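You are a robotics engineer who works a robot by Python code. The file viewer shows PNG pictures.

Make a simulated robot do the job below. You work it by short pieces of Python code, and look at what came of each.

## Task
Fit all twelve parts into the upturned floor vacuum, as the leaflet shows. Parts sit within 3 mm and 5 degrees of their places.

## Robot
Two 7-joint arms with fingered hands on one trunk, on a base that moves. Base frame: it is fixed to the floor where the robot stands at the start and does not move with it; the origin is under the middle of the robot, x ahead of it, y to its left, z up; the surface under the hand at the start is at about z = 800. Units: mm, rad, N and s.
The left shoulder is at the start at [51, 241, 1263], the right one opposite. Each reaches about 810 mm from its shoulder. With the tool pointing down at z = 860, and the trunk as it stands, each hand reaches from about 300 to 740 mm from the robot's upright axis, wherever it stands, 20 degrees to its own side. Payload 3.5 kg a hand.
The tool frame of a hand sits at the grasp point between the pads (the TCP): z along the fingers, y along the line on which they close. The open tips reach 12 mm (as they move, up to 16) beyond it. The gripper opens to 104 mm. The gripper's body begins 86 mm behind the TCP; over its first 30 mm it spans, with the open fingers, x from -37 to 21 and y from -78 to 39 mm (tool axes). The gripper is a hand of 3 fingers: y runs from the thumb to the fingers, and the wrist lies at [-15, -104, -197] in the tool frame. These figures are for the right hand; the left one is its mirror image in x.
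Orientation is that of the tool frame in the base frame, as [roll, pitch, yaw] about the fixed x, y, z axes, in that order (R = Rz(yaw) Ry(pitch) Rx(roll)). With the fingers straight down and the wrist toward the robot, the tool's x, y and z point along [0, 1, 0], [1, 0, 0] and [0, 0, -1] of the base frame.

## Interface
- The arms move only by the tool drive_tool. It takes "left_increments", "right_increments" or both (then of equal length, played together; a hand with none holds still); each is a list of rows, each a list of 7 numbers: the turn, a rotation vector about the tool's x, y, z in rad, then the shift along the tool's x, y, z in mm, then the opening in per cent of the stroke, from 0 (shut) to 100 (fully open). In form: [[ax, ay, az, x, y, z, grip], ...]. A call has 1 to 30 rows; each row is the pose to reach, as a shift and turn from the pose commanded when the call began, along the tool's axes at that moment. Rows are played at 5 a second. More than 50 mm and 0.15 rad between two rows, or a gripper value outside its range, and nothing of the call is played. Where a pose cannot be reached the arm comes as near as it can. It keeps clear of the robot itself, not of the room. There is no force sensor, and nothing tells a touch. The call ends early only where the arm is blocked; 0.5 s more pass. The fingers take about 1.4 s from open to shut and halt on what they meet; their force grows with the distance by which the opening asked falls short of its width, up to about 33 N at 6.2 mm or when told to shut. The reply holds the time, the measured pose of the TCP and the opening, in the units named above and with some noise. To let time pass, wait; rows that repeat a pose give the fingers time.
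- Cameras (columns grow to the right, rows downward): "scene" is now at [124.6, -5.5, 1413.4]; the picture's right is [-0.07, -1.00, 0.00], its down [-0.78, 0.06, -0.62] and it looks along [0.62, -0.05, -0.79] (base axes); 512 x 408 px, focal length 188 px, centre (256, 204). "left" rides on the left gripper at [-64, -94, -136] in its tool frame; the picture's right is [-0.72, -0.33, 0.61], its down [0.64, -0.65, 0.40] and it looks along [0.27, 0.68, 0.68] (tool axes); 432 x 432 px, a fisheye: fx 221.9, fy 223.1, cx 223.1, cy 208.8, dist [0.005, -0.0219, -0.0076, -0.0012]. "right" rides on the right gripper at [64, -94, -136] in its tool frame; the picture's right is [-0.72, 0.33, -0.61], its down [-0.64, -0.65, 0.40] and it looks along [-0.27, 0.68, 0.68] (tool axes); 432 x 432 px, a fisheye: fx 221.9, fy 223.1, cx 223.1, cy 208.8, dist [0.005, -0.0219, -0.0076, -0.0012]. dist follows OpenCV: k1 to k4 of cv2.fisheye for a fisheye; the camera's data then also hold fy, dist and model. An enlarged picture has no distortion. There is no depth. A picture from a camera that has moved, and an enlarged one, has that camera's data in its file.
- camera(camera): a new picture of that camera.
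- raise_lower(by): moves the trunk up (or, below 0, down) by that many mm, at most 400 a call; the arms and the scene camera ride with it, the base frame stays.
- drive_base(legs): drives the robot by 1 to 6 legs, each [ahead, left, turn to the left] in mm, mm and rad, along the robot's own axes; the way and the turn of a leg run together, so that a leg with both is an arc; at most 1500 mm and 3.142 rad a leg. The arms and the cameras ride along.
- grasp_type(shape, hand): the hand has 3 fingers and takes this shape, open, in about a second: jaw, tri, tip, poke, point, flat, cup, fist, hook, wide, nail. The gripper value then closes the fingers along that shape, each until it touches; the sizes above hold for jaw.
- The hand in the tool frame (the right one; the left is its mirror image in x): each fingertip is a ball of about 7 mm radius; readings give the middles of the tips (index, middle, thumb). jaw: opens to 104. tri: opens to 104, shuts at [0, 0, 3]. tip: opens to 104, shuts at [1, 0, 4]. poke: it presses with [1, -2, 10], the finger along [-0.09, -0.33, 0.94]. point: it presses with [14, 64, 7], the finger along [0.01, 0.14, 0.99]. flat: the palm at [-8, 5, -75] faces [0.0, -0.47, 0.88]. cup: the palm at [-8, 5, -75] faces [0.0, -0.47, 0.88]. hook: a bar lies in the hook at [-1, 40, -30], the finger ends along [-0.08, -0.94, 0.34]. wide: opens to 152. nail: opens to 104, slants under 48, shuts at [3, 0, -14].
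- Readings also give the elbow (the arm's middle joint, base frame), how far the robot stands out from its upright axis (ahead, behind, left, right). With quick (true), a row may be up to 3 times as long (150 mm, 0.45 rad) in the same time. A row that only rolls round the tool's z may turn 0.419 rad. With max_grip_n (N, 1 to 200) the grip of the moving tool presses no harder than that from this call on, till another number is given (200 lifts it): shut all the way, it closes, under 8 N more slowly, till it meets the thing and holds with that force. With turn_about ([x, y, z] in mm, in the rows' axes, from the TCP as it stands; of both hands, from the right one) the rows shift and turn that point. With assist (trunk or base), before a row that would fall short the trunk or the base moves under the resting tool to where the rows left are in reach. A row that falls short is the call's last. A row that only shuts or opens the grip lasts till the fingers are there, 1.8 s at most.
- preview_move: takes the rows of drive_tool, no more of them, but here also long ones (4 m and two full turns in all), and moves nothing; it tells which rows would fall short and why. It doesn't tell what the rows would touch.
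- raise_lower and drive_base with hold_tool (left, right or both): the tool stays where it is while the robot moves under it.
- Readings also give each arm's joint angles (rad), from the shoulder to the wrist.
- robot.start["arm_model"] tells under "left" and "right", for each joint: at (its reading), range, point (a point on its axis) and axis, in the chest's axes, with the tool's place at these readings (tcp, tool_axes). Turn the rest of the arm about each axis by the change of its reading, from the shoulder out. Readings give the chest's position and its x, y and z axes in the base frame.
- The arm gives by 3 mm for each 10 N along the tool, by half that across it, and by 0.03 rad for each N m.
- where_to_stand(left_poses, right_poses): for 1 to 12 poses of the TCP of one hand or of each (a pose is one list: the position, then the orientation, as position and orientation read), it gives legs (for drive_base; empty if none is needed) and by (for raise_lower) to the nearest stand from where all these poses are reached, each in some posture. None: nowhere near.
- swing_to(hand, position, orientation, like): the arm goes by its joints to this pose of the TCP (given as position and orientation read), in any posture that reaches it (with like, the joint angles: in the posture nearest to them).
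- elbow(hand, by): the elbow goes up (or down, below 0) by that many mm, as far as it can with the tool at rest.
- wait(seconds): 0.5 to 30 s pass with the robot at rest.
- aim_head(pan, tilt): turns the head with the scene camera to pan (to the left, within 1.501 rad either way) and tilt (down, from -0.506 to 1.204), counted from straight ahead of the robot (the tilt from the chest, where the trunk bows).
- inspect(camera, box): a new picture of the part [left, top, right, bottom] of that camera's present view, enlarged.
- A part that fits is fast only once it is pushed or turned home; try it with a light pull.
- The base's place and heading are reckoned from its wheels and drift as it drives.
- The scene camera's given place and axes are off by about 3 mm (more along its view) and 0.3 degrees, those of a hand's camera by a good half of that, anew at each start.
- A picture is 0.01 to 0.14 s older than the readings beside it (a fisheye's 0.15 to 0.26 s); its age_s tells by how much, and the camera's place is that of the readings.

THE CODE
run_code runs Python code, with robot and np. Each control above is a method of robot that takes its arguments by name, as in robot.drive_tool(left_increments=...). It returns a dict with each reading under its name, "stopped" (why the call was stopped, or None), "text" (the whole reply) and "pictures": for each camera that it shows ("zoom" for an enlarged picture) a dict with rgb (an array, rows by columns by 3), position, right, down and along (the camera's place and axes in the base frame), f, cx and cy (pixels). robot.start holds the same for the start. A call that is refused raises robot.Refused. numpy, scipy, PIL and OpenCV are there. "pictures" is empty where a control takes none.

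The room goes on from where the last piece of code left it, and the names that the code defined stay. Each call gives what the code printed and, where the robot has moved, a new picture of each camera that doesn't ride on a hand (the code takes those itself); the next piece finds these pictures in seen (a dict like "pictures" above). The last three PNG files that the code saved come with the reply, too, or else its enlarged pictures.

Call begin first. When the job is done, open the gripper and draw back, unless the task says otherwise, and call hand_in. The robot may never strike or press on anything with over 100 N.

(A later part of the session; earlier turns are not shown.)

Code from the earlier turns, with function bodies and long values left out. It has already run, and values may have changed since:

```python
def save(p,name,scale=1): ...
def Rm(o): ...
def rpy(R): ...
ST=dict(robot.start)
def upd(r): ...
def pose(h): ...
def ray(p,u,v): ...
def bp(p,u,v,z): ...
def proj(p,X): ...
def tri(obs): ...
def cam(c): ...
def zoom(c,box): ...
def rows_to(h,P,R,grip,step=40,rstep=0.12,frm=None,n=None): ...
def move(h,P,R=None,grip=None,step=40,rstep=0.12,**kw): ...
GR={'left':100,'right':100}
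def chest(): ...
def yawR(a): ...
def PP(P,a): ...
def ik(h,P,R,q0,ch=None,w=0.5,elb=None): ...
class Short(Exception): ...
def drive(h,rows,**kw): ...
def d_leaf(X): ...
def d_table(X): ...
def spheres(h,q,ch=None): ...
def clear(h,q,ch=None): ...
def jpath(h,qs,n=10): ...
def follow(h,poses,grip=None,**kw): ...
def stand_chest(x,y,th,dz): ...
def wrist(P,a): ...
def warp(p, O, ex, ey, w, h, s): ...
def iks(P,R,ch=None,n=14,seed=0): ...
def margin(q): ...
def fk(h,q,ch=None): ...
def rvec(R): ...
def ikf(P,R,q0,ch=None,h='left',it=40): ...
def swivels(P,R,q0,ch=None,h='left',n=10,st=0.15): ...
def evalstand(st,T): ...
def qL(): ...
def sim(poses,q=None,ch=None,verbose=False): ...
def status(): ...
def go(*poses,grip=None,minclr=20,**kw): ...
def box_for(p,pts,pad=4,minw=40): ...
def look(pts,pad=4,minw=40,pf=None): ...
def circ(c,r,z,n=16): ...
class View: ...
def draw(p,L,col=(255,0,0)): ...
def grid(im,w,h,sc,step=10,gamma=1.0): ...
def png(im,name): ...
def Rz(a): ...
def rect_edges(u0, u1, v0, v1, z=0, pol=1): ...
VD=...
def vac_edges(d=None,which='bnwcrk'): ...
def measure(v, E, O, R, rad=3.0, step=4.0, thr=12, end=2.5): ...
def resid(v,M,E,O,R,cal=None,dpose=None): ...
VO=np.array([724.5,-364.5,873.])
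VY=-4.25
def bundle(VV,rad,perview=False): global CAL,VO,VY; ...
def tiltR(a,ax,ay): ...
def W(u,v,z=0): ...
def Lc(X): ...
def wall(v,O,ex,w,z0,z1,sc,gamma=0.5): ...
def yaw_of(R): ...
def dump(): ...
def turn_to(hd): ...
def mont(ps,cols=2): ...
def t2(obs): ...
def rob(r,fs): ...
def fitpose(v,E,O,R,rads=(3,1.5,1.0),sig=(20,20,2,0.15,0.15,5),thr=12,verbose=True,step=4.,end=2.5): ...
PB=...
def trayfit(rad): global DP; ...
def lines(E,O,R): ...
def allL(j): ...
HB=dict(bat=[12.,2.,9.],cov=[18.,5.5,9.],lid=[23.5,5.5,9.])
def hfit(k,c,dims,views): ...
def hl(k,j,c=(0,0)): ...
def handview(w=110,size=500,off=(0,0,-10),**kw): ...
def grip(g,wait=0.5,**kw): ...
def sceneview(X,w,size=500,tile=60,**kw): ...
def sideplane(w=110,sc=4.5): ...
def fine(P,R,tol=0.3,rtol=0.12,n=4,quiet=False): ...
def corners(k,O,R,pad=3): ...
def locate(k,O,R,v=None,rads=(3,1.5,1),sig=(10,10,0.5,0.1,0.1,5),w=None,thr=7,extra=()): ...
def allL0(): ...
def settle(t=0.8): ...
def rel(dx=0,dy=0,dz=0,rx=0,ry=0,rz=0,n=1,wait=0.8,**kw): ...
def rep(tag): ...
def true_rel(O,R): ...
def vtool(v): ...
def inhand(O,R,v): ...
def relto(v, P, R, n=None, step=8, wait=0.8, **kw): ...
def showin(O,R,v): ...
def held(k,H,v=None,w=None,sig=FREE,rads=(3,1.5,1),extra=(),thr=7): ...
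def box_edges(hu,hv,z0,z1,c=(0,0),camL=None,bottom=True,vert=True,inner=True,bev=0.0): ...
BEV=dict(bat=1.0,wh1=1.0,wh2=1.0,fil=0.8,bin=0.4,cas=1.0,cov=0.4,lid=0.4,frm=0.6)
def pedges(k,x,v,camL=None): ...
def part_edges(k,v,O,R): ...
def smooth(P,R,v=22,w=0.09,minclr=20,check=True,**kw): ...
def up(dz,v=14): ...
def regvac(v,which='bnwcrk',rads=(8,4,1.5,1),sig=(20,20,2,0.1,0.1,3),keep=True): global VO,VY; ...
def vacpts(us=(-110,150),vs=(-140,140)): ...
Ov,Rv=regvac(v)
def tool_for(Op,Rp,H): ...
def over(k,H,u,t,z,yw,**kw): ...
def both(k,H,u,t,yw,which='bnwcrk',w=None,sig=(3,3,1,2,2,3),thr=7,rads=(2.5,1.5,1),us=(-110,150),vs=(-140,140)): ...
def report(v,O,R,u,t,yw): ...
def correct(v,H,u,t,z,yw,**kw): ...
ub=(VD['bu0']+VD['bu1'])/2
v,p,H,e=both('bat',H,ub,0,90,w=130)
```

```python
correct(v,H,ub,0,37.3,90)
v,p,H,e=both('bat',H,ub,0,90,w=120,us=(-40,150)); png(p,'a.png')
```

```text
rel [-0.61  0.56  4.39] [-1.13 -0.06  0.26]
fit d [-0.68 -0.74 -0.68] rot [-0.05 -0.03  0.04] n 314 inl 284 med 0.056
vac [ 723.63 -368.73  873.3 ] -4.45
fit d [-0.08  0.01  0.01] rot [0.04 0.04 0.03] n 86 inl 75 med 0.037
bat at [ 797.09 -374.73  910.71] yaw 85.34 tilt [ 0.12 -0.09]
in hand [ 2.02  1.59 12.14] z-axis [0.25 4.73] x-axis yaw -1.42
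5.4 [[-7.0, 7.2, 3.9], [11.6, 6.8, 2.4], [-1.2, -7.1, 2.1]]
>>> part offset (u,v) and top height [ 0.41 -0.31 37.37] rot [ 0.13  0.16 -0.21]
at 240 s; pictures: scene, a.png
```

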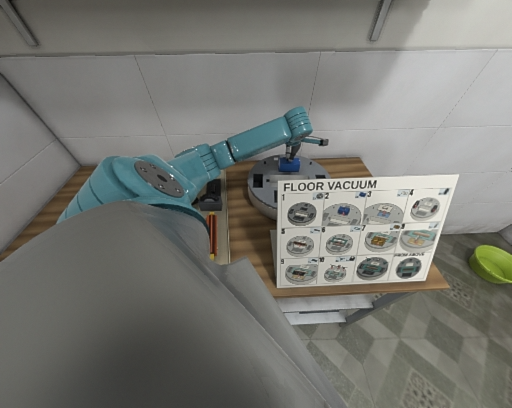

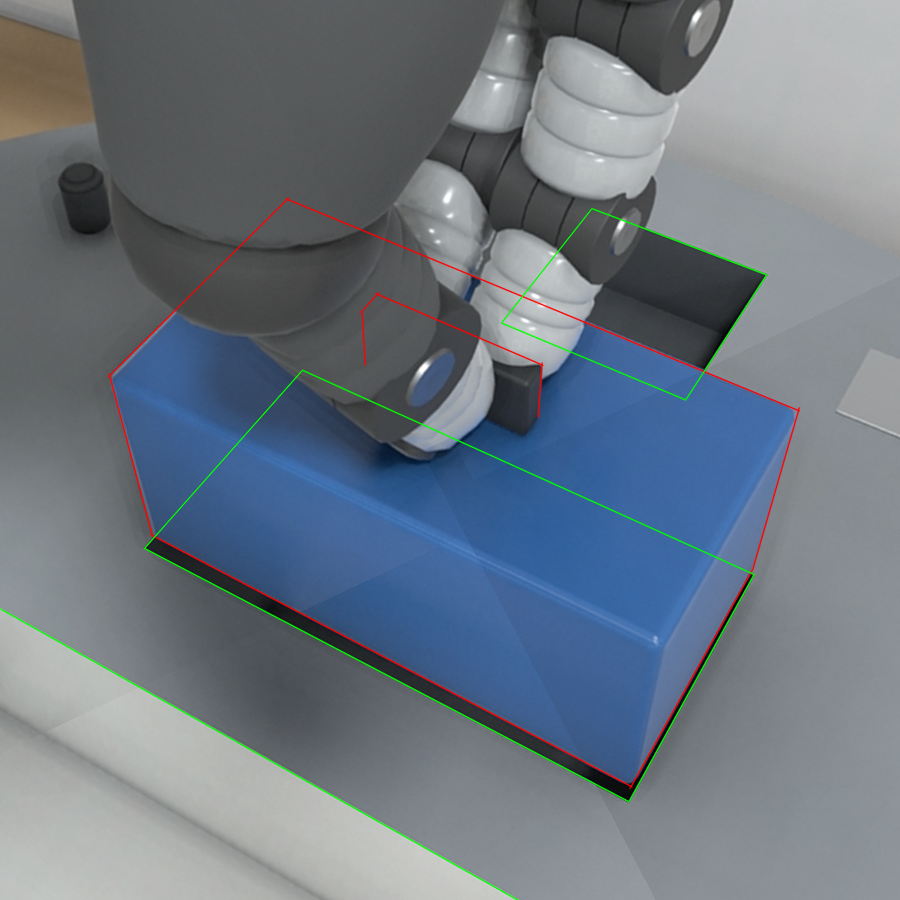

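```python
correct(v,H,ub,0,31.5,90,n=4)
v,p,H,e=both('bat',H,ub,0,90,w=120,us=(-40,150)); png(p,'a.png')
```

```text
rel [ 0.28 -0.92  5.82] [-0.16 -0.11 -0.22]
fit d [ 1.09  0.55 -1.78] rot [-0.08 -0.05  0.06] n 322 inl 299 med 0.065
vac [ 724.72 -368.18  872.2 ] -4.39
fit d [ 0.59 -0.1  -0.88] rot [ 2.07 -3.24  0.76] n 87 inl 57 med 0.093
bat at [ 798.06 -374.55  902.31] yaw 86.56 tilt [-3.06 -1.85]
in hand [ 1.99  2.11 13.07] z-axis [-2.15  1.72] x-axis yaw -2.04
2.6 [[-6.2, 6.7, 3.9], [11.6, 6.8, 2.4], [-1.2, -7.1, 2.1]]
>>> part offset (u,v) and top height [ 0.34 -0.78 30.04] rot [ 2.13 -2.87  0.89]
at 242 s; pictures: scene, a.png
```

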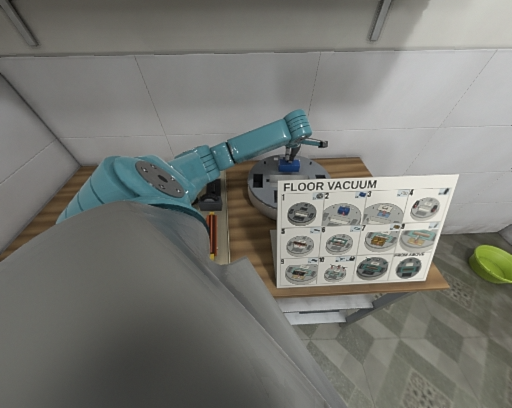

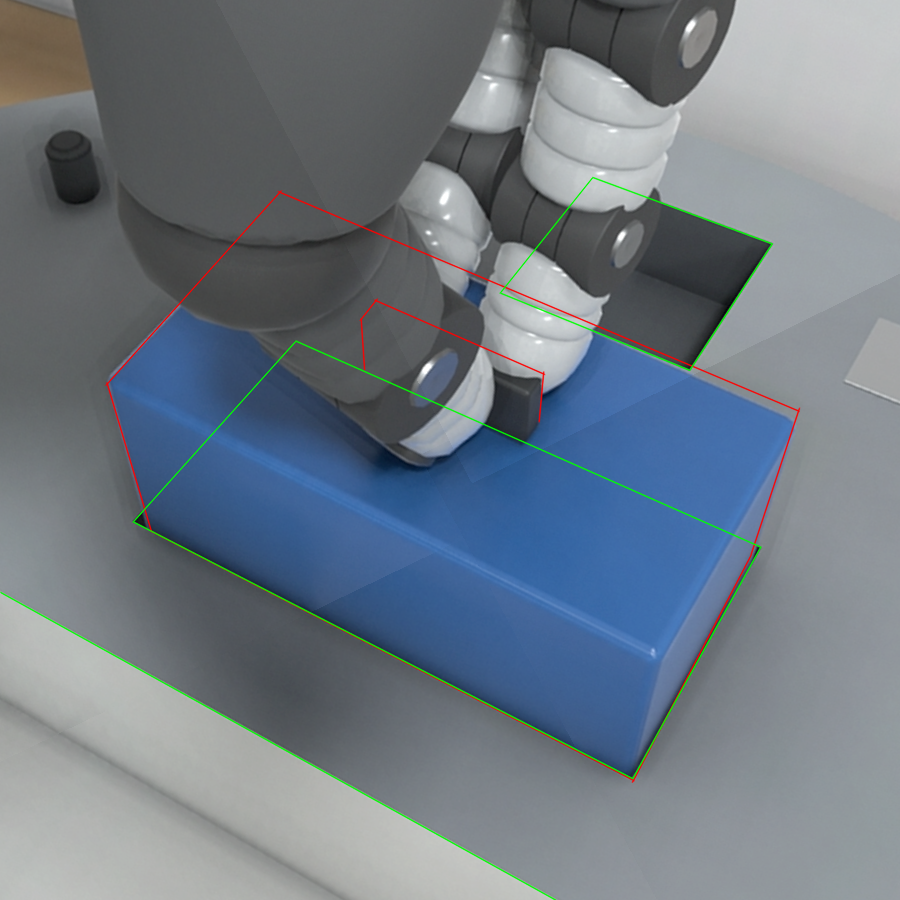

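```python
HID=[0]
def part_edges(k,v,O,R):
    camL=R.T@(v.frame()[0]-O); x=PB[k]; hid=HID[0]
    E=box_edges(x[4],x[5],-max(x[6]-hid,0.5),0,camL=camL,vert=x[6]-hid>6,inner=False,bev=BEV[k],bottom=hid==0)
    if k in HB:
        for c in([(0,29),(0,-29)] if k=='frm' else [(0,0)]): E=E+box_edges(HB[k][0],HB[k][1],0,HB[k][2],c=c,camL=camL,bottom=False,inner=False,vert=(k=='bat'),bev=0.8)
    return E
HID[0]=8
v,O,R,p,H=held('bat',H,v=v,w=120,extra=[(lines(vac_edges(),*v.vac),(0,255,0))]); report(v,O,R,ub,0,90); png(p,'a.png')
v2,pp=handview(w=60,size=800,off=(0,0,5)); png(pp,'b.png'); settle(); print(ST['left_opening'],ST['left_fingertips'])
```

```text
fit d [ 0.53  0.34 -1.47] rot [ 2.84 -2.25  0.07] n 44 inl 30 med 0.151
bat at [ 798.59 -374.21  900.84] yaw 86.75 tilt [-5.29 -4.68]
in hand [ 2.37  2.49 14.57] z-axis [-5.19 -0.24] x-axis yaw -2.0
2.6 [[-6.2, 6.7, 3.9], [11.6, 6.8, 2.4], [-1.2, -7.1, 2.1]]
>>> part offset (u,v) and top height [ 0.84 -0.41 28.56] rot [ 5.13 -4.92  0.91]
2.6 [[-6.2, 6.7, 3.9], [11.6, 6.8, 2.4], [-1.2, -7.1, 2.1]]
at 243 s; pictures: scene, a.png, b.png
```

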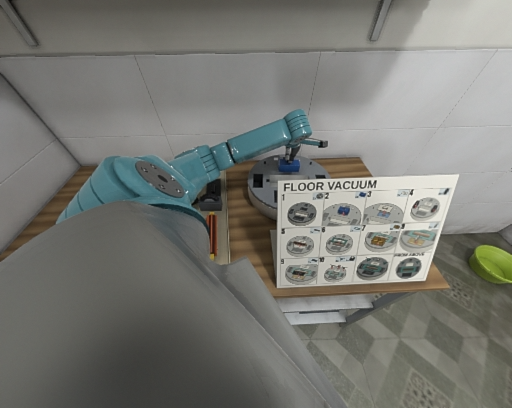

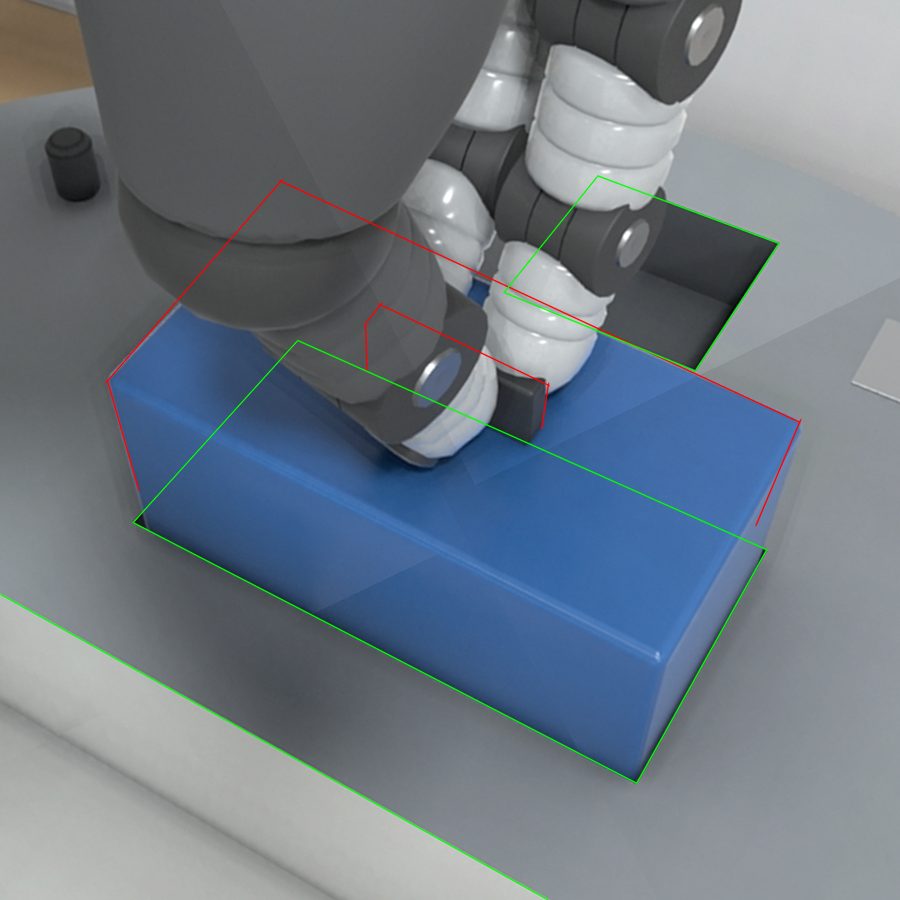

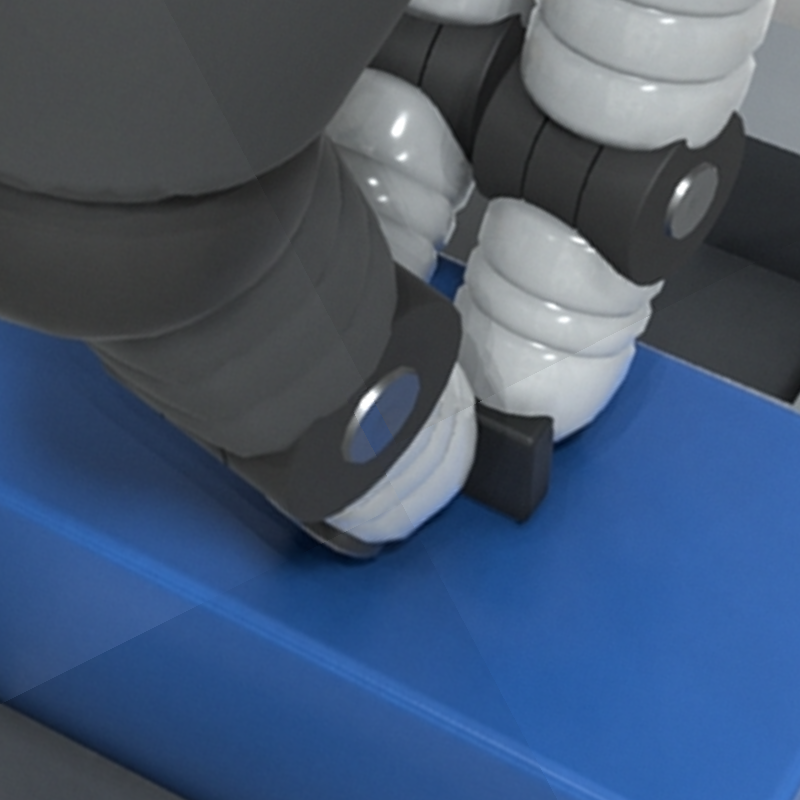

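```python
def relw(dx=0,dy=0,dz=0,n=None,step=4,wait=0.8,**kw):
    # shift along the vacuum's u, v and the vertical
    Rt=pose('left')[1]; d=Rt.T@Rz(VY)@np.array([dx,dy,dz],float)
    rel(*d,n=n or int(max(1,np.ceil(np.linalg.norm(d)/step))),wait=wait,**kw)
z0=pose('left')[0][2]
relw(dz=-28); print(pose('left')[0][2]-z0,pose('left')[0][2]-VO[2],ST['left_opening'],ST['left_fingertips'])
v2,pp=handview(w=120,size=900,off=(0,0,10)); png(pp,'a.png')
```

```text
-26.399999999999977 15.716913720215416 2.1 [[-6.2, 6.7, 3.9], [11.6, 6.8, 2.4], [-1.7, -6.9, 2.6]]
at 245 s; pictures: scene, a.png
```

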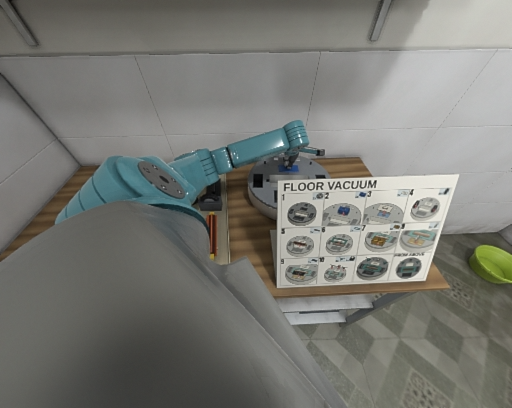

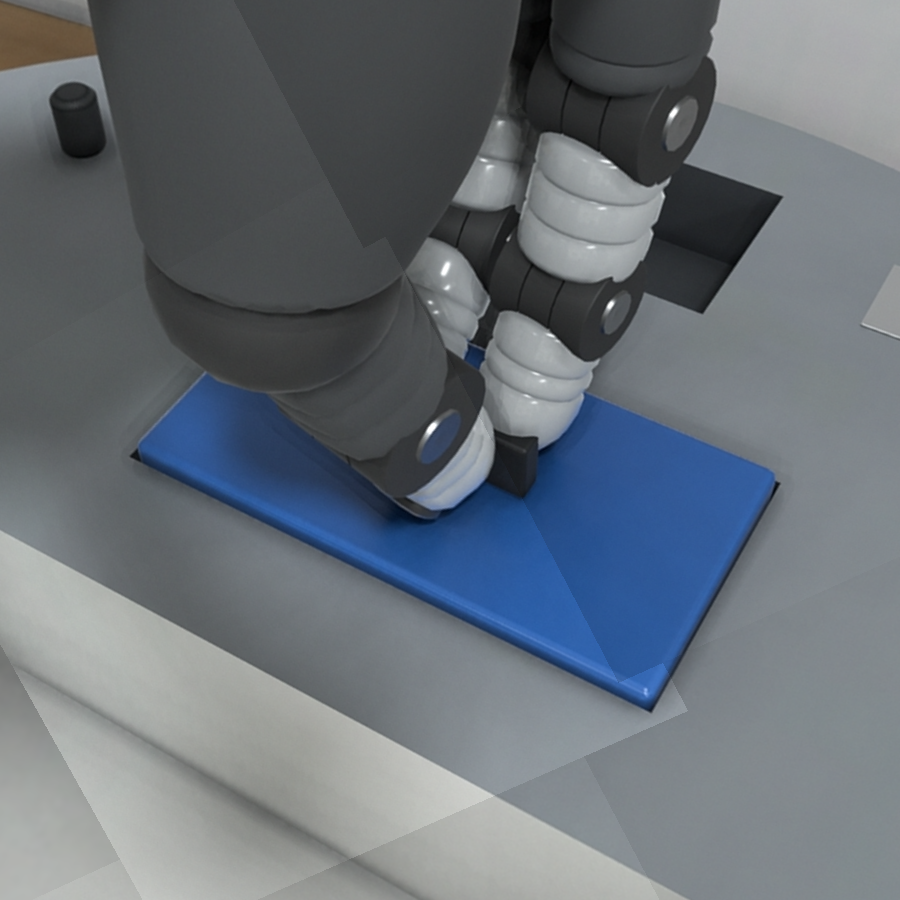

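```python
for d in(8,4,2,2):
    relw(dz=-d,step=3); print(d,round(pose('left')[0][2]-VO[2],1),ST['left_opening'],ST['left_fingertips'])
v2,pp=handview(w=120,size=900,off=(0,0,10)); png(pp,'a.png')
```

```text
8 7.7 2.9 [[-4.9, 7.6, 4.3], [11.2, 8.3, 2.7], [-0.4, -7.6, 1.6]]
4 2.3 2.9 [[-4.9, 7.6, 4.3], [11.2, 8.3, 2.7], [-0.4, -7.6, 1.6]]
2 0.6 3.3 [[-4.9, 7.6, 4.3], [11.2, 8.3, 2.7], [-0.5, -5.8, 1.8]]
2 0.1 3.4 [[-4.9, 7.6, 4.3], [11.2, 8.3, 2.7], [-0.5, -5.8, 1.8]]
at 251 s; pictures: scene, a.png
```

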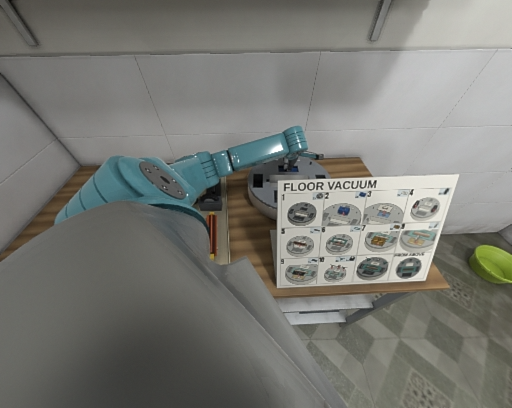

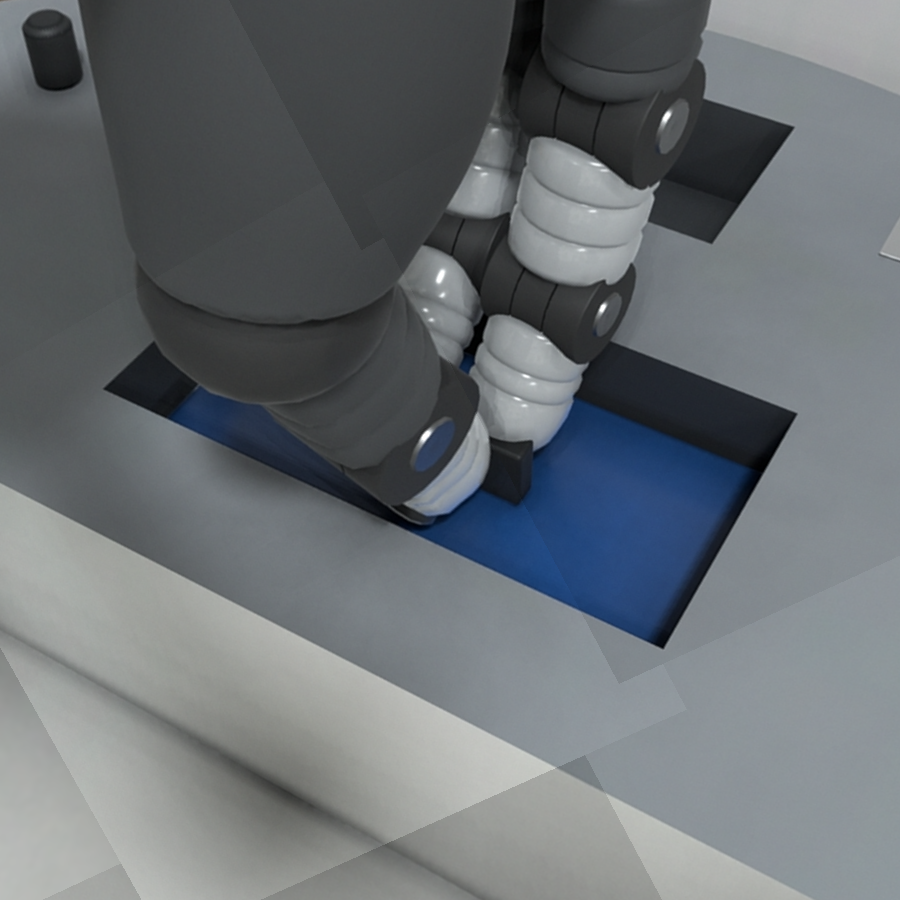

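```python
def hgt(which='bnwcrk'):
    v=View(); v.add(vacpts(),200); Ov,Rv=fitpose(v,vac_edges(which=which),VO,Rz(VY),rads=(3,1.5,1),sig=(20,20,3,0.1,0.1,3),verbose=False); v.vac=(Ov,Rv)
    return v,Rv.T@(vtool(v)[0]-Ov)
print(hgt()[1])
for d in(2,2,2):
    relw(dz=-d); print(d,round(pose('left')[0][2]-VO[2],1),hgt()[1],ST['left_opening'],ST['left_fingertips'])
relw(dz=7); print(hgt()[1])
relw(dz=5,step=1.5); print(hgt()[1],ST['left_opening'],ST['left_fingertips'])
v2,pp=handview(w=120,size=900,off=(0,0,10)); png(pp,'a.png')
```

```text
[70.62 -1.71  0.66]
2 -0.8 [70.54 -1.63 -0.24] 3.4 [[-4.9, 7.6, 4.3], [11.2, 8.3, 2.7], [-0.5, -5.8, 1.8]]
2 -1.1 [70.73 -1.95 -0.52] 3.1 [[-4.9, 7.6, 4.3], [11.2, 8.3, 2.7], [-0.5, -5.8, 1.8]]
2 -1.2 [70.71 -2.   -0.62] 3.1 [[-4.9, 7.6, 4.3], [11.2, 8.3, 2.7], [-0.5, -5.8, 1.8]]
[70.46 -1.77  0.8 ]
[70.69 -1.43  6.08] 2.9 [[-7.4, 7.1, 4.0], [11.4, 6.2, 3.0], [-0.5, -5.8, 1.8]]
at 258 s; pictures: scene, a.png
```

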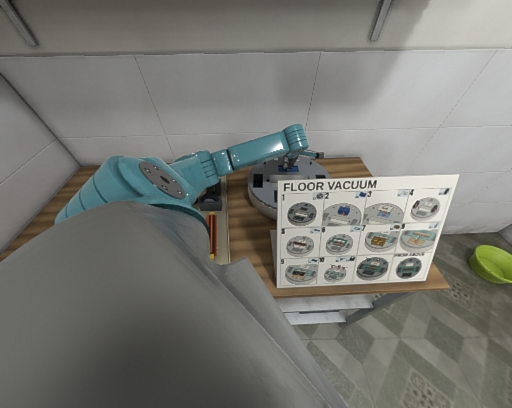

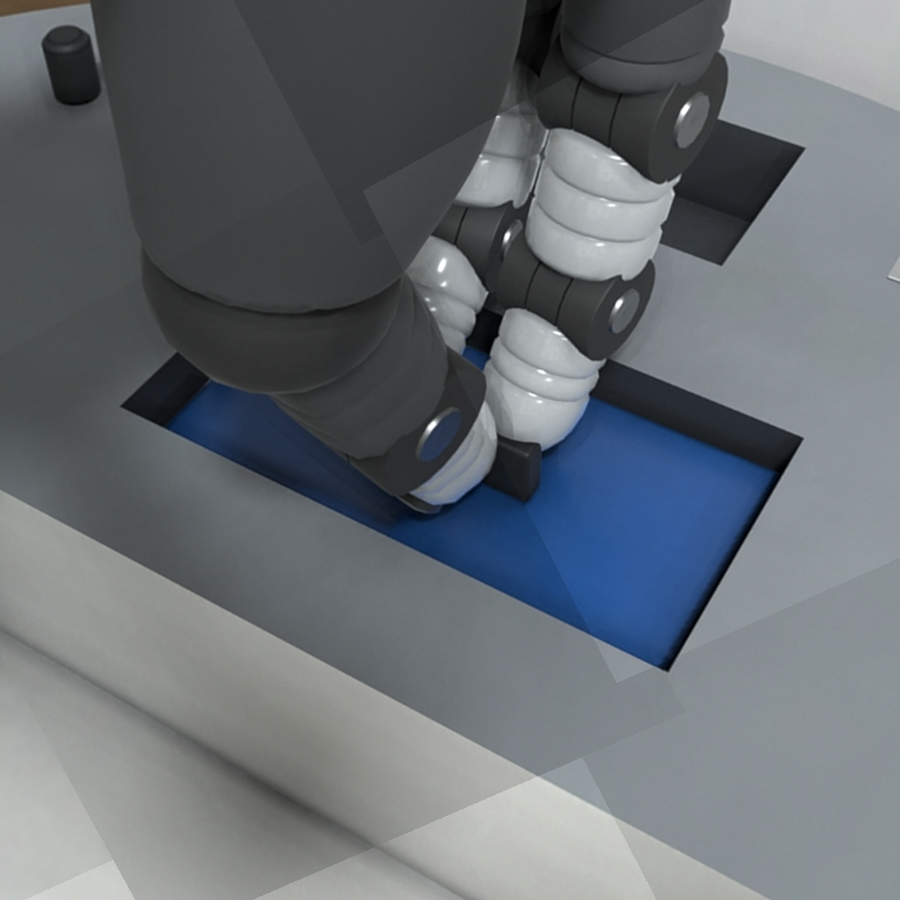

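```python
relw(dz=-6,step=2); print(hgt()[1])
relw(dz=-10,step=2); v,hh=hgt(); print(hh,ST['left_opening'],ST['left_fingertips'])
def wallv(v,u,t,ex,w=60,z0=-30,z1=8,sc=8):
    Ov,Rv=v.vac; return wall(v,Ov+Rv@[u,t,0],Rv@np.array(ex,float),w,z0,z1,sc,gamma=0.6)
v.add(np.array([W(VD['bu1'],t,z) for t in(-40,0) for z in(0,-20)]),80); i1=wallv(v,VD['bu1'],-20,(0,-1,0))
relw(dz=10); print(hgt()[1])
relw(dz=4,step=1.5); v,hh=hgt(); print(hh,ST['left_opening'],ST['left_fingertips'])
v.add(np.array([W(VD['bu1'],t,z) for t in(-40,0) for z in(0,-20)]),80); i2=wallv(v,VD['bu1'],-20,(0,-1,0))
png(np.hstack([i1,i2]),'a.png')
```

```text
[70.97 -1.93  1.28]
[71.69 -2.14 -0.79] 3.9 [[-6.8, 5.8, 2.7], [11.4, 6.2, 3.0], [-0.9, -7.0, 2.4]]
[71.19 -1.93  1.36]
[71.29 -1.76  5.42] 1.3 [[-4.8, 3.7, 3.0], [10.8, 5.6, 2.4], [0.9, -2.1, 0.7]]
at 265 s; pictures: scene, a.png
```

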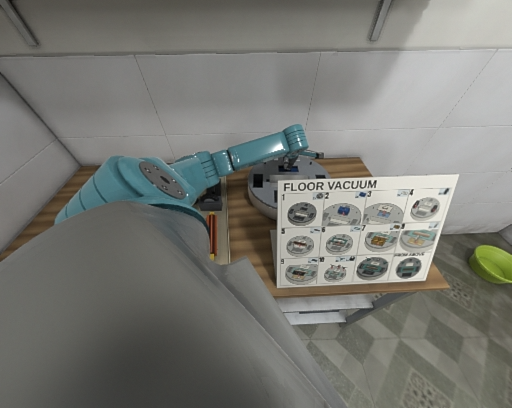

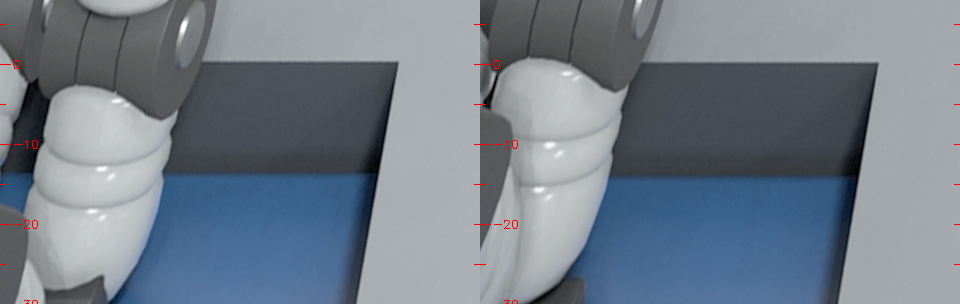

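```python
relw(dz=6); grip(8)
v,hh=hgt(); Ov,Rv=v.vac
relto(v,Ov+Rv@[ub-0.8,-2.5,8],yawR(yaw_of(Rv))); v,hh=hgt(); print(hh,ST['left_opening'],ST['left_fingertips'])
relw(dz=-hh[2]+0.5,step=2); v,hh=hgt(); print(hh,ST['left_opening'],ST['left_fingertips'])
v2,pp=handview(w=100,size=700,off=(0,0,10)); png(pp,'a.png')
```

```text
grip 8 open 7.6 [[-5.6, 10.6, 3.9], [11.3, 11.1, 4.0], [-0.1, -10.6, 3.1]]
rel [-0.93  2.02  2.34] [ 4.62  0.08 -1.26]
[72.06 -3.2   8.34] 7.6 [[-5.6, 10.6, 3.9], [11.3, 11.1, 4.0], [-0.1, -10.6, 3.1]]
[72.08 -2.85  3.21] 7.9 [[-5.6, 10.6, 3.9], [11.4, 10.0, 3.0], [-0.2, -11.1, 3.0]]
at 272 s; pictures: scene, a.png
```

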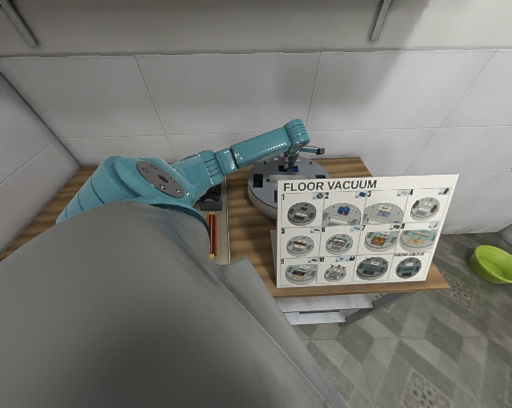

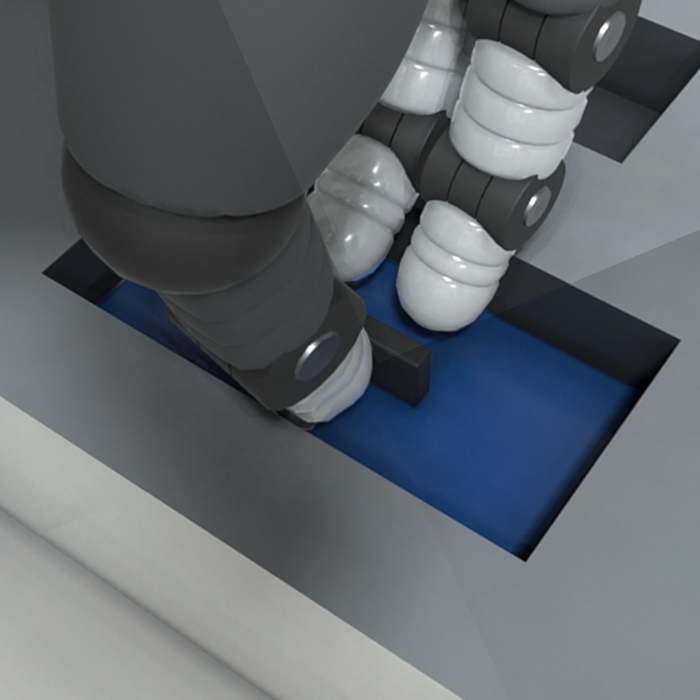

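```python
grip(0,max_grip_n=15,wait=1); print(hgt()[1])
relw(dz=-2.5); print(hgt()[1],ST['left_opening'],ST['left_fingertips'])
def wl():
    v,hh=hgt(); print(hh,ST['left_opening'],ST['left_fingertips'])
    v.add(np.array([W(VD['bu1'],t,z) for t in(-40,0) for z in(0,-20)]),80); return wallv(v,VD['bu1'],-20,(0,-1,0))
ims=[wl()]
for d in(3,2,2): relw(dz=d,step=1.5); ims.append(wl())
png(mont(ims),'a.png')
```

```text
grip 0 open 0.2 [[-4.3, 6.3, 4.4], [12.2, 6.2, 3.5], [0.9, -6.8, 2.5]]
[72.34 -3.31  2.45]
[72.48 -3.23  1.95] 0.2 [[-4.3, 6.3, 4.4], [12.2, 6.2, 3.5], [0.9, -6.8, 2.5]]
[72.48 -3.23  1.95] 0.2 [[-4.3, 6.3, 4.4], [12.2, 6.2, 3.5], [0.9, -6.8, 2.5]]
[72.74 -2.18  2.62] 0.2 [[-6.5, 5.5, 4.5], [10.8, 6.7, 3.2], [1.3, -7.0, 3.3]]
[72.59 -2.57  3.6 ] 0.2 [[-6.7, 5.8, 3.6], [11.7, 6.9, 4.0], [1.8, -7.6, 3.1]]
[72.78 -2.64  6.12] 0.2 [[-5.2, 3.4, 4.1], [10.6, 4.1, 3.3], [0.9, -4.3, 3.2]]
at 280 s; pictures: scene, a.png
```

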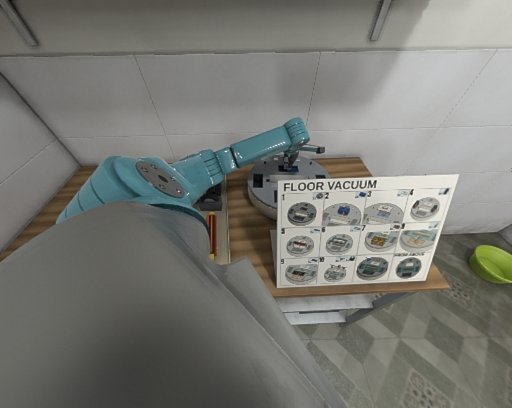

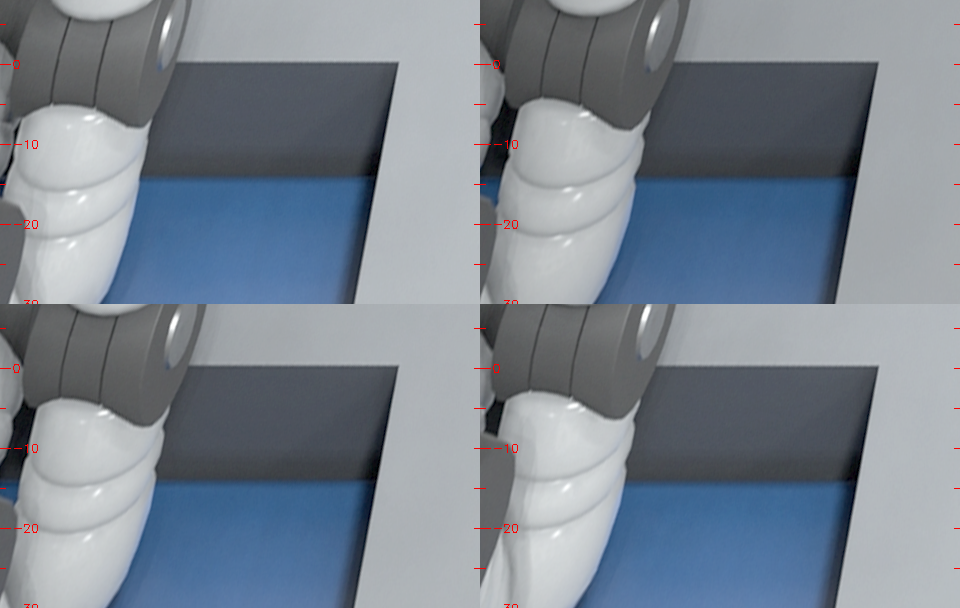

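```python
up(40); grip(28)
a=VY-90; smooth(W(ub,0,30)-1.5*yawR(a)[:,0],a); settle()
v,hh=hgt(); Ov,Rv=v.vac; a=yaw_of(Rv)-90
relto(v,Ov+Rv@[ub,0,14]-1.5*yawR(a)[:,0],yawR(a)); v,hh=hgt(); print(hh)
Ov,Rv=v.vac; relto(v,Ov+Rv@[ub,0,2]-1.5*yawR(a)[:,0],yawR(a),step=4); v,hh=hgt(); print(hh,ST['left_fingertips'])
v2,pp=handview(w=100,size=700,off=(0,0,10)); png(pp,'a.png')
```

```text
TCP [ 795.3 -375.5  919.8] yaw -4.23 tilt [0.15 0.05] open 0.2 | q [ 0.8   0.92 -0.45  1.55  0.44 -1.6   1.14] elb [600.2, -98.1, 1053.9] clr [103.08 103.88  80.33]
grip 28 open 29.6 [[-6.0, 22.5, 3.9], [11.3, 21.1, 3.8], [-0.4, -22.7, 3.2]]
TCP [ 796.9 -374.7  901.8] yaw -94.64 tilt [0.06 0.03] open 29.6 | q [ 0.87  0.99 -0.38  1.05  1.48 -1.28 -0.89] elb [611.7, -87.2, 1078.7] clr [147.37  88.88  67.55]
rel [-1.13  0.62 15.32] [-0.03 -0.06 -0.21]
[72.06 -0.11 13.97]
rel [-0.27 -0.13 11.97] [ 0.05 -0.05 -0.24]
[71.93 -0.26  1.8 ] [[-6.0, 22.5, 3.9], [11.3, 21.1, 3.8], [-0.4, -22.7, 3.2]]
at 292 s; pictures: scene, a.png
```

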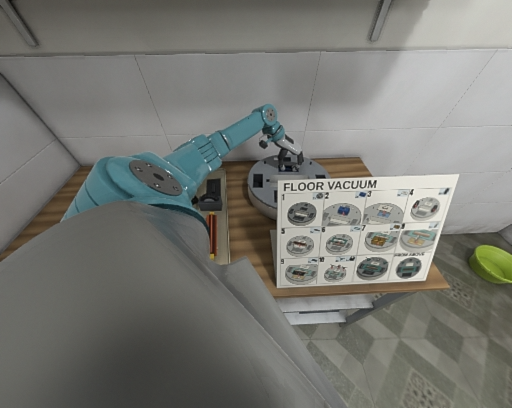

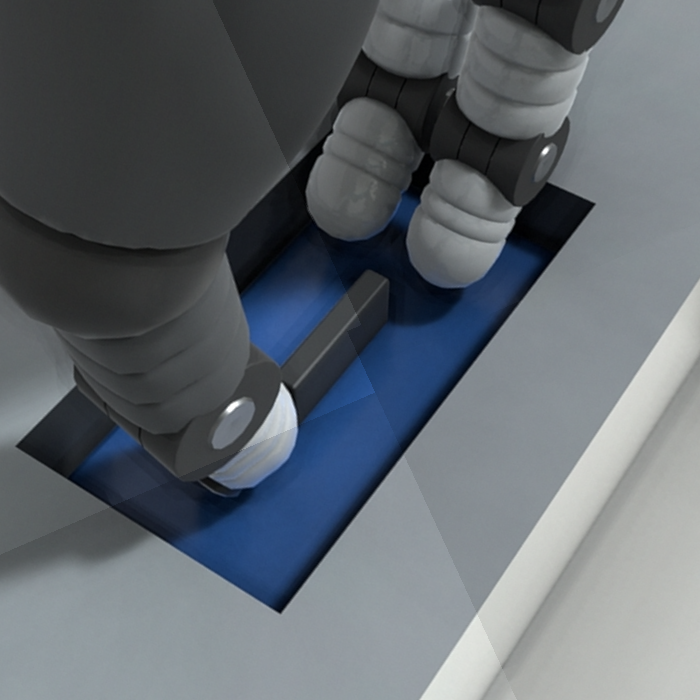

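```python
for d in(3,4,4,3):
    relw(dz=-d,step=2); print(d,hgt()[1],ST['left_opening'],ST['left_fingertips'])
relw(dz=9,step=3); print(hgt()[1])
grip(0,max_grip_n=12,wait=1)
def wl():
    v,hh=hgt(); print(hh,ST['left_opening'],ST['left_fingertips'])
    v.add(np.array([W(VD['bu1'],t,z) for t in(-40,40) for z in(0,-20)]),80); return v.persp(W(ub,0,-10),100,500,lines=[(lines(rect_edges(VD['bu0']+.6,VD['bu1']-.6,-39.3,39.3,z=-12.4),*v.vac),(255,0,0))])
ims=[wl()]
for d in(3,2,2): relw(dz=d,step=1.5); ims.append(wl())
png(mont(ims),'a.png')
```

```text
3 [72.45 -0.03 -0.28] 29.3 [[-6.0, 22.5, 3.9], [10.4, 21.5, 4.0], [-0.4, -22.7, 3.2]]
4 [72.04 -0.29 -0.66] 29.9 [[-6.0, 22.5, 3.9], [11.5, 21.6, 3.9], [0.0, -21.8, 2.9]]
4 [72.53  0.12 -0.77] 30.1 [[-6.0, 22.5, 3.9], [10.9, 21.0, 3.8], [0.0, -21.8, 2.9]]
3 [72.29  0.45 -0.66] 24.9 [[-6.0, 20.0, 5.1], [10.7, 20.8, 3.3], [-0.5, -21.5, 2.8]]
[72.81  0.63 -0.42]
grip 0 open 11.7 [[-5.6, 7.4, 2.2], [10.3, 2.8, 1.5], [0.6, -14.6, 1.2]]
[71.59  2.18 -1.44] 11.7 [[-5.6, 7.4, 2.2], [10.3, 2.8, 1.5], [0.6, -14.6, 1.2]]
[70.73  8.04 -1.16] 1.9 [[-5.4, 0.8, 0.4], [9.7, -2.9, 1.0], [1.0, -9.7, 2.2]]
[70.68 -1.02  0.65] 0.1 [[-4.4, -1.6, 1.2], [11.4, -4.4, 0.7], [1.6, -7.2, 2.2]]
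[70.65 11.68  1.69] 0.1 [[-5.9, -2.1, 0.6], [10.8, -4.3, 1.9], [1.6, -6.4, 0.7]]
at 307 s; pictures: scene, a.png
```

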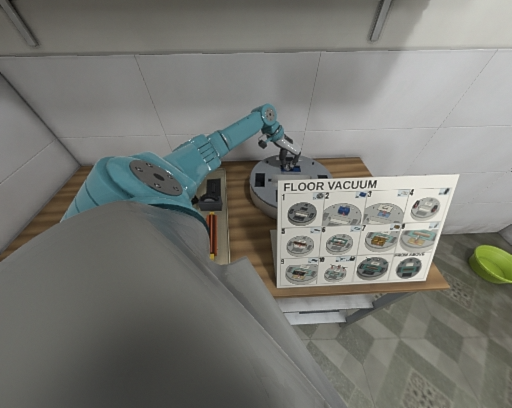

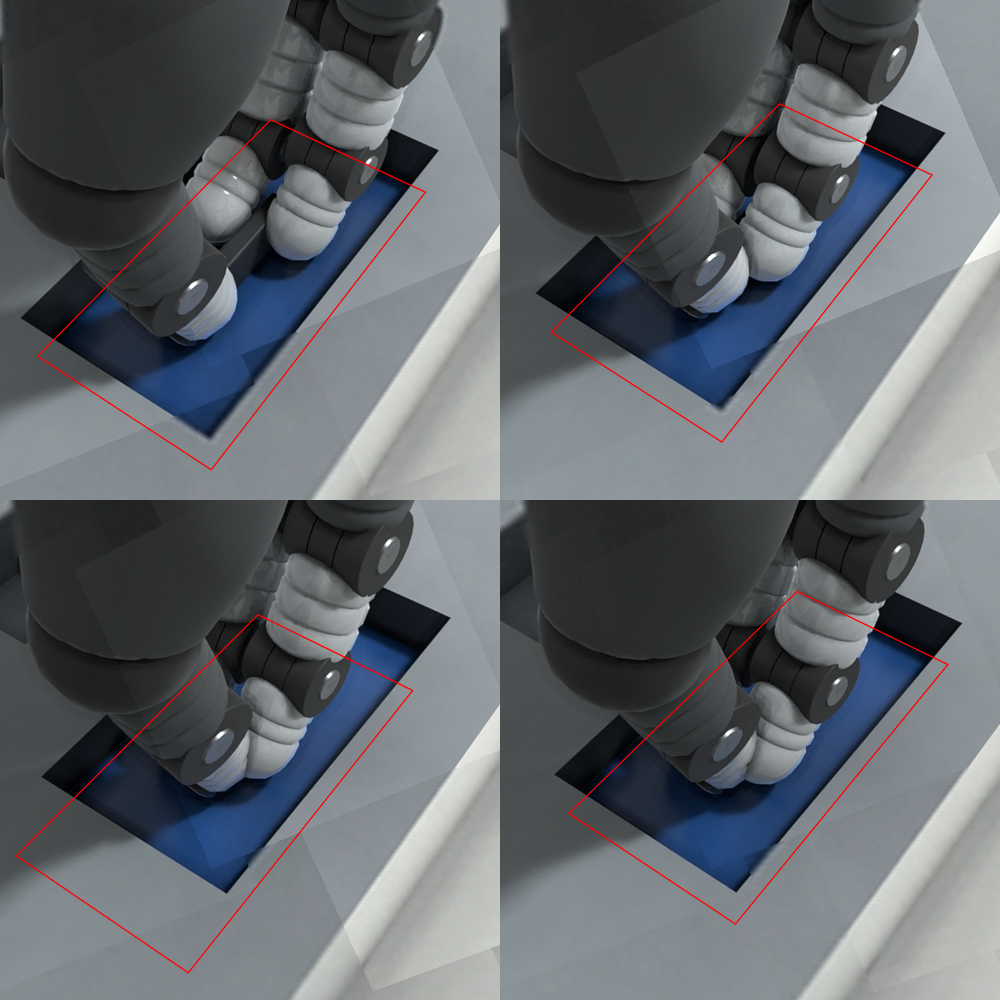

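```python
status(); v,hh=hgt(); print('vac now',v.vac[0],yaw_of(v.vac[1]),'before',VO,VY)
grip(12); v=View(); v.add(vacpts(),200); regvac(v,rads=(12,6,2,1),keep=False); status()
relw(dz=40,step=8); v=View(); v.add(vacpts(),125); regvac(v,rads=(12,6,2,1),keep=False); status()
png(v.persp(W(ub,0,-10),200,800,lines=[(lines(rect_edges(VD['bu0']+.6,VD['bu1']-.6,-39.3,39.3,z=-12.4),*v.vac),(255,0,0)),(lines(vac_edges(),*v.vac),(0,255,0))]),'a.png')
```

```text
TCP [ 795.9 -371.   874.9] yaw -94.24 tilt [0.08 0.26] open 0.1 | q [ 0.83  0.96 -0.37  1.03  1.47 -1.23 -0.92] elb [602.6, -88.0, 1065.2] clr [145.3   61.95  70.4 ]
vac now [ 724.58 -374.63  873.  ] -5.653051371671189 before [ 724.72 -368.18  873.98] -4.386957820020295
grip 12 open 13.5 [[-5.5, 14.8, 4.2], [10.6, 13.5, 3.0], [0.0, -14.4, 2.7]]
fit d [ 0.54 -6.59 -0.89] rot [ 0.03 -0.02 -1.28] n 331 inl 324 med 0.041
vac [ 725.26 -374.77  873.09] -5.67
TCP [ 796.9 -373.6  877.1] yaw -94.24 tilt [ 0.05 -0.15] open 13.5 | q [ 0.83  0.96 -0.37  1.03  1.47 -1.23 -0.92] elb [606.6, -89.5, 1066.7] clr [144.84  62.84  71.12]
fit d [ 0.52 -7.91 -1.32] rot [ 0.02 -0.04 -1.25] n 349 inl 347 med 0.027
vac [ 725.24 -376.08  872.66] -5.64
TCP [ 797.1 -375.5  916.8] yaw -94.3 tilt [ 0.1  -0.16] open 13.0 | q [ 0.88  1.   -0.37  1.09  1.46 -1.3  -0.85] elb [613.4, -87.0, 1081.0] clr [150.33 103.41  70.27]
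at 311 s; pictures: scene, a.png
```

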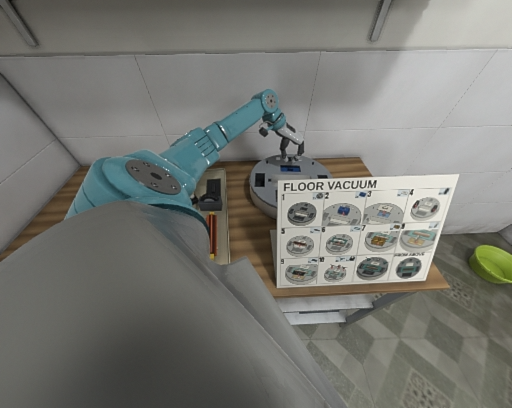

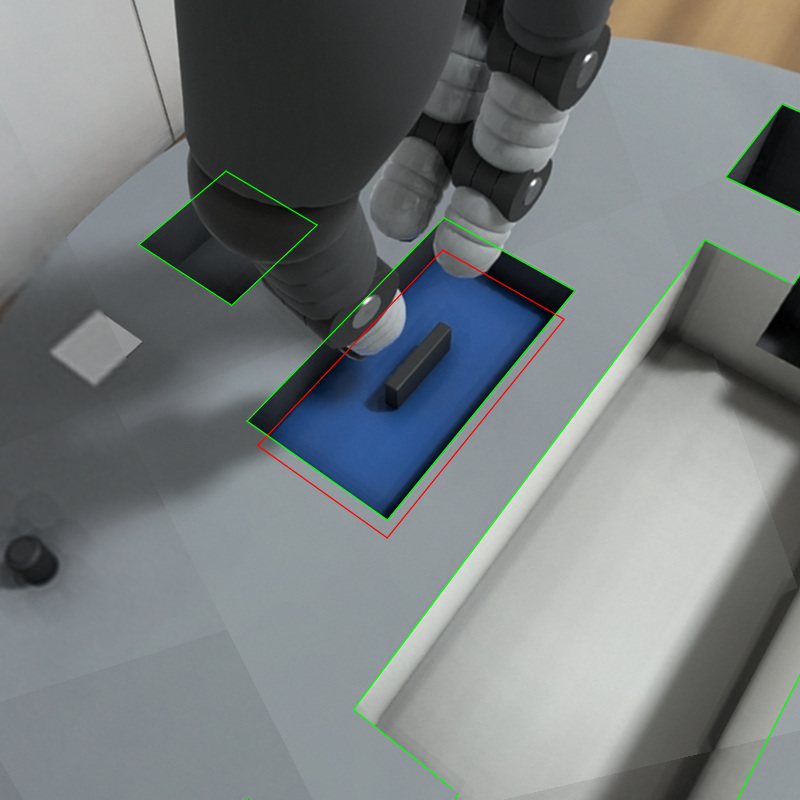

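```python
regvac(v); HID[0]=0
PTB=np.array([700,-200,965.]); PTA=np.array([618,156,965.])
def to_tray():
    p,R=pose('left')
    if p[2]<950: up(960-p[2],v=25)
    smooth(PTB,-50,v=35,w=0.12); turn_to(-25); upd(robot.aim_head(pan=0.6,tilt=0.9))
def to_vac(which='bnwcrk',z=965):
    smooth([*PTA[:2],z],-15); turn_to(-60); upd(robot.aim_head(pan=1.0,tilt=0.85)); settle()
    v=View(vacpts(),tile=130); regvac(v,which); return v
to_tray(); grip(26)
O=np.array(PB['cov'][:3]);R=Rz(PB['cov'][3]); a=PB['cov'][3]-90
smooth(O+[0,0,110],a,v=35,w=0.12); smooth(O+[0,0,50],a); settle()
v,O,R,p=locate('cov',O,R,rads=(6,3,1.5,1),sig=(10,10,1,0.1,0.1,5),w=200); png(p,'a.png')
```

```text
fit d [ 0.52 -7.91 -1.32] rot [ 0.02 -0.04 -1.25] n 348 inl 346 med 0.027
vac [ 725.24 -376.08  872.66] -5.64
TCP [ 796.9 -375.2  959.5] yaw -94.13 tilt [ 0.23 -0.05] open 13.0 | q [ 0.98  1.04 -0.41  1.11  1.48 -1.37 -0.79] elb [620.8, -84.7, 1099.3] clr [155.33 146.8   68.57]
TCP [ 700.3 -200.5  966.3] yaw -50.01 tilt [-0.35 -0.03] open 13.0 | q [ 0.48  2.21 -0.96  2.19  1.2  -0.25  0.85] elb [535.9, 68.7, 1347.3] clr [121.3  152.52 198.58]
base [87.8, -152.1, -0.444] None
TCP [619.2 157.3 965.1] yaw -15.35 tilt [-0.3  -0.33] open 13.0 | q [ 0.47  2.21 -0.96  2.19  1.21 -0.25  0.85] elb [329.5, 285.0, 1345.5] clr [376.57 153.04 259.85]
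grip 26 open 26.7 [[-6.1, 20.0, 3.4], [11.2, 20.5, 3.7], [-0.4, -21.0, 3.1]]
TCP [681.8 199.  925.6] yaw -80.89 tilt [0.21 0.13] open 26.7 | q [-0.64  2.23 -0.55  1.22  0.53  1.14  0.86] elb [482.3, 202.1, 1293.3] clr [376.64 111.75 208.27]
TCP [682.  200.3 863.5] yaw -80.78 tilt [ 0.18 -0.01] open 26.7 | q [-0.88  2.16 -0.38  1.13  0.57  1.09  0.8 ] elb [500.3, 205.9, 1246.1] clr [376.26  50.67 207.16]
fit d [ 0.17 -1.89 -0.91] rot [ 0.03 -0.01 -0.14] n 94 inl 87 med 0.015
cov at [681.52 198.08 812.87] yaw 9.06 tilt [-0.01 -0.03]
at 325 s; pictures: scene, a.png
```

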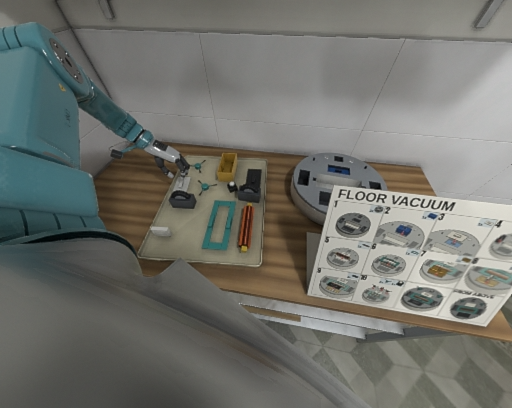

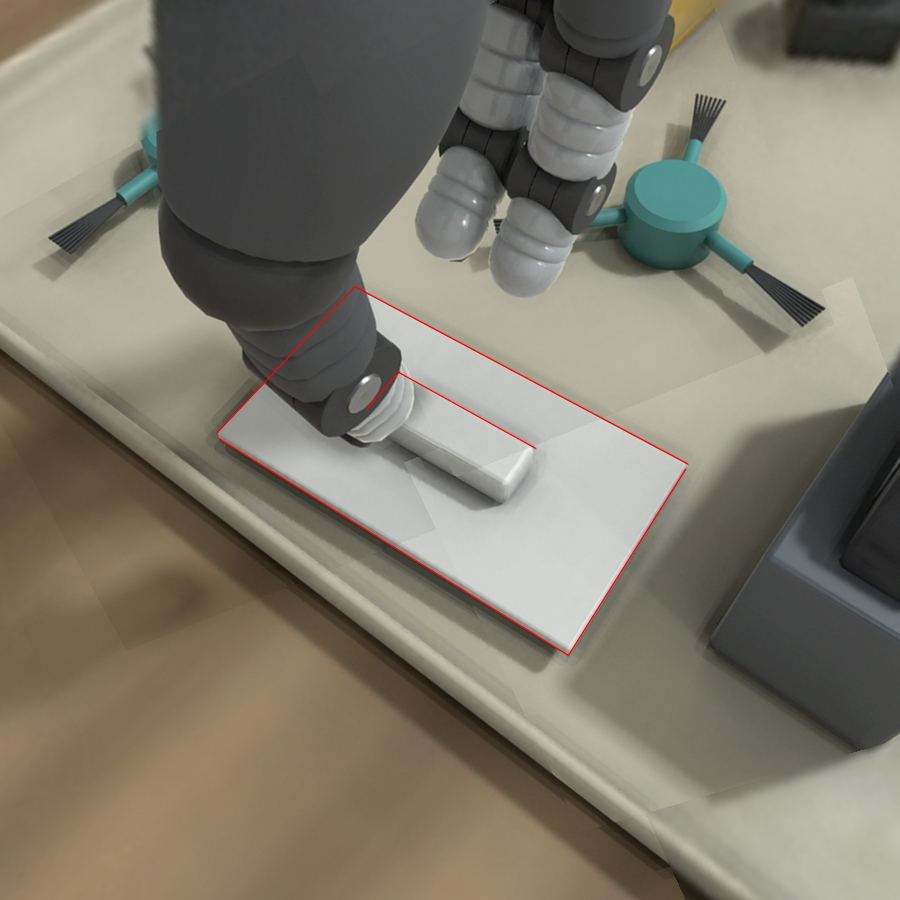

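```python
up(90,v=25)
r=upd(robot.elbow(hand='left',by=-250)); print(r['stopped'],[ (k,r[k]) for k in r if 'elbow' in k]); status()
```

```text
TCP [680.8 199.9 953.8] yaw -80.6 tilt [-0.24  0.05] open 26.7 | q [-0.56  2.27 -0.61  1.23  0.52  1.19  0.9 ] elb [478.2, 196.9, 1312.6] clr [376.33 142.4  207.2 ]
None [('left_elbow', [404.8, 296.7, 1201.2]), ('right_elbow', [-177.1, -475.4, 1001.3])]
TCP [680.1 201.6 953.7] yaw -80.6 tilt [-0.24  0.05] open 26.7 | q [ 0.23  1.61 -0.31  1.22 -0.8   1.28  1.65] elb [404.8, 296.7, 1201.2] clr [378.38 138.95 219.38]
at 328 s; pictures: scene
```

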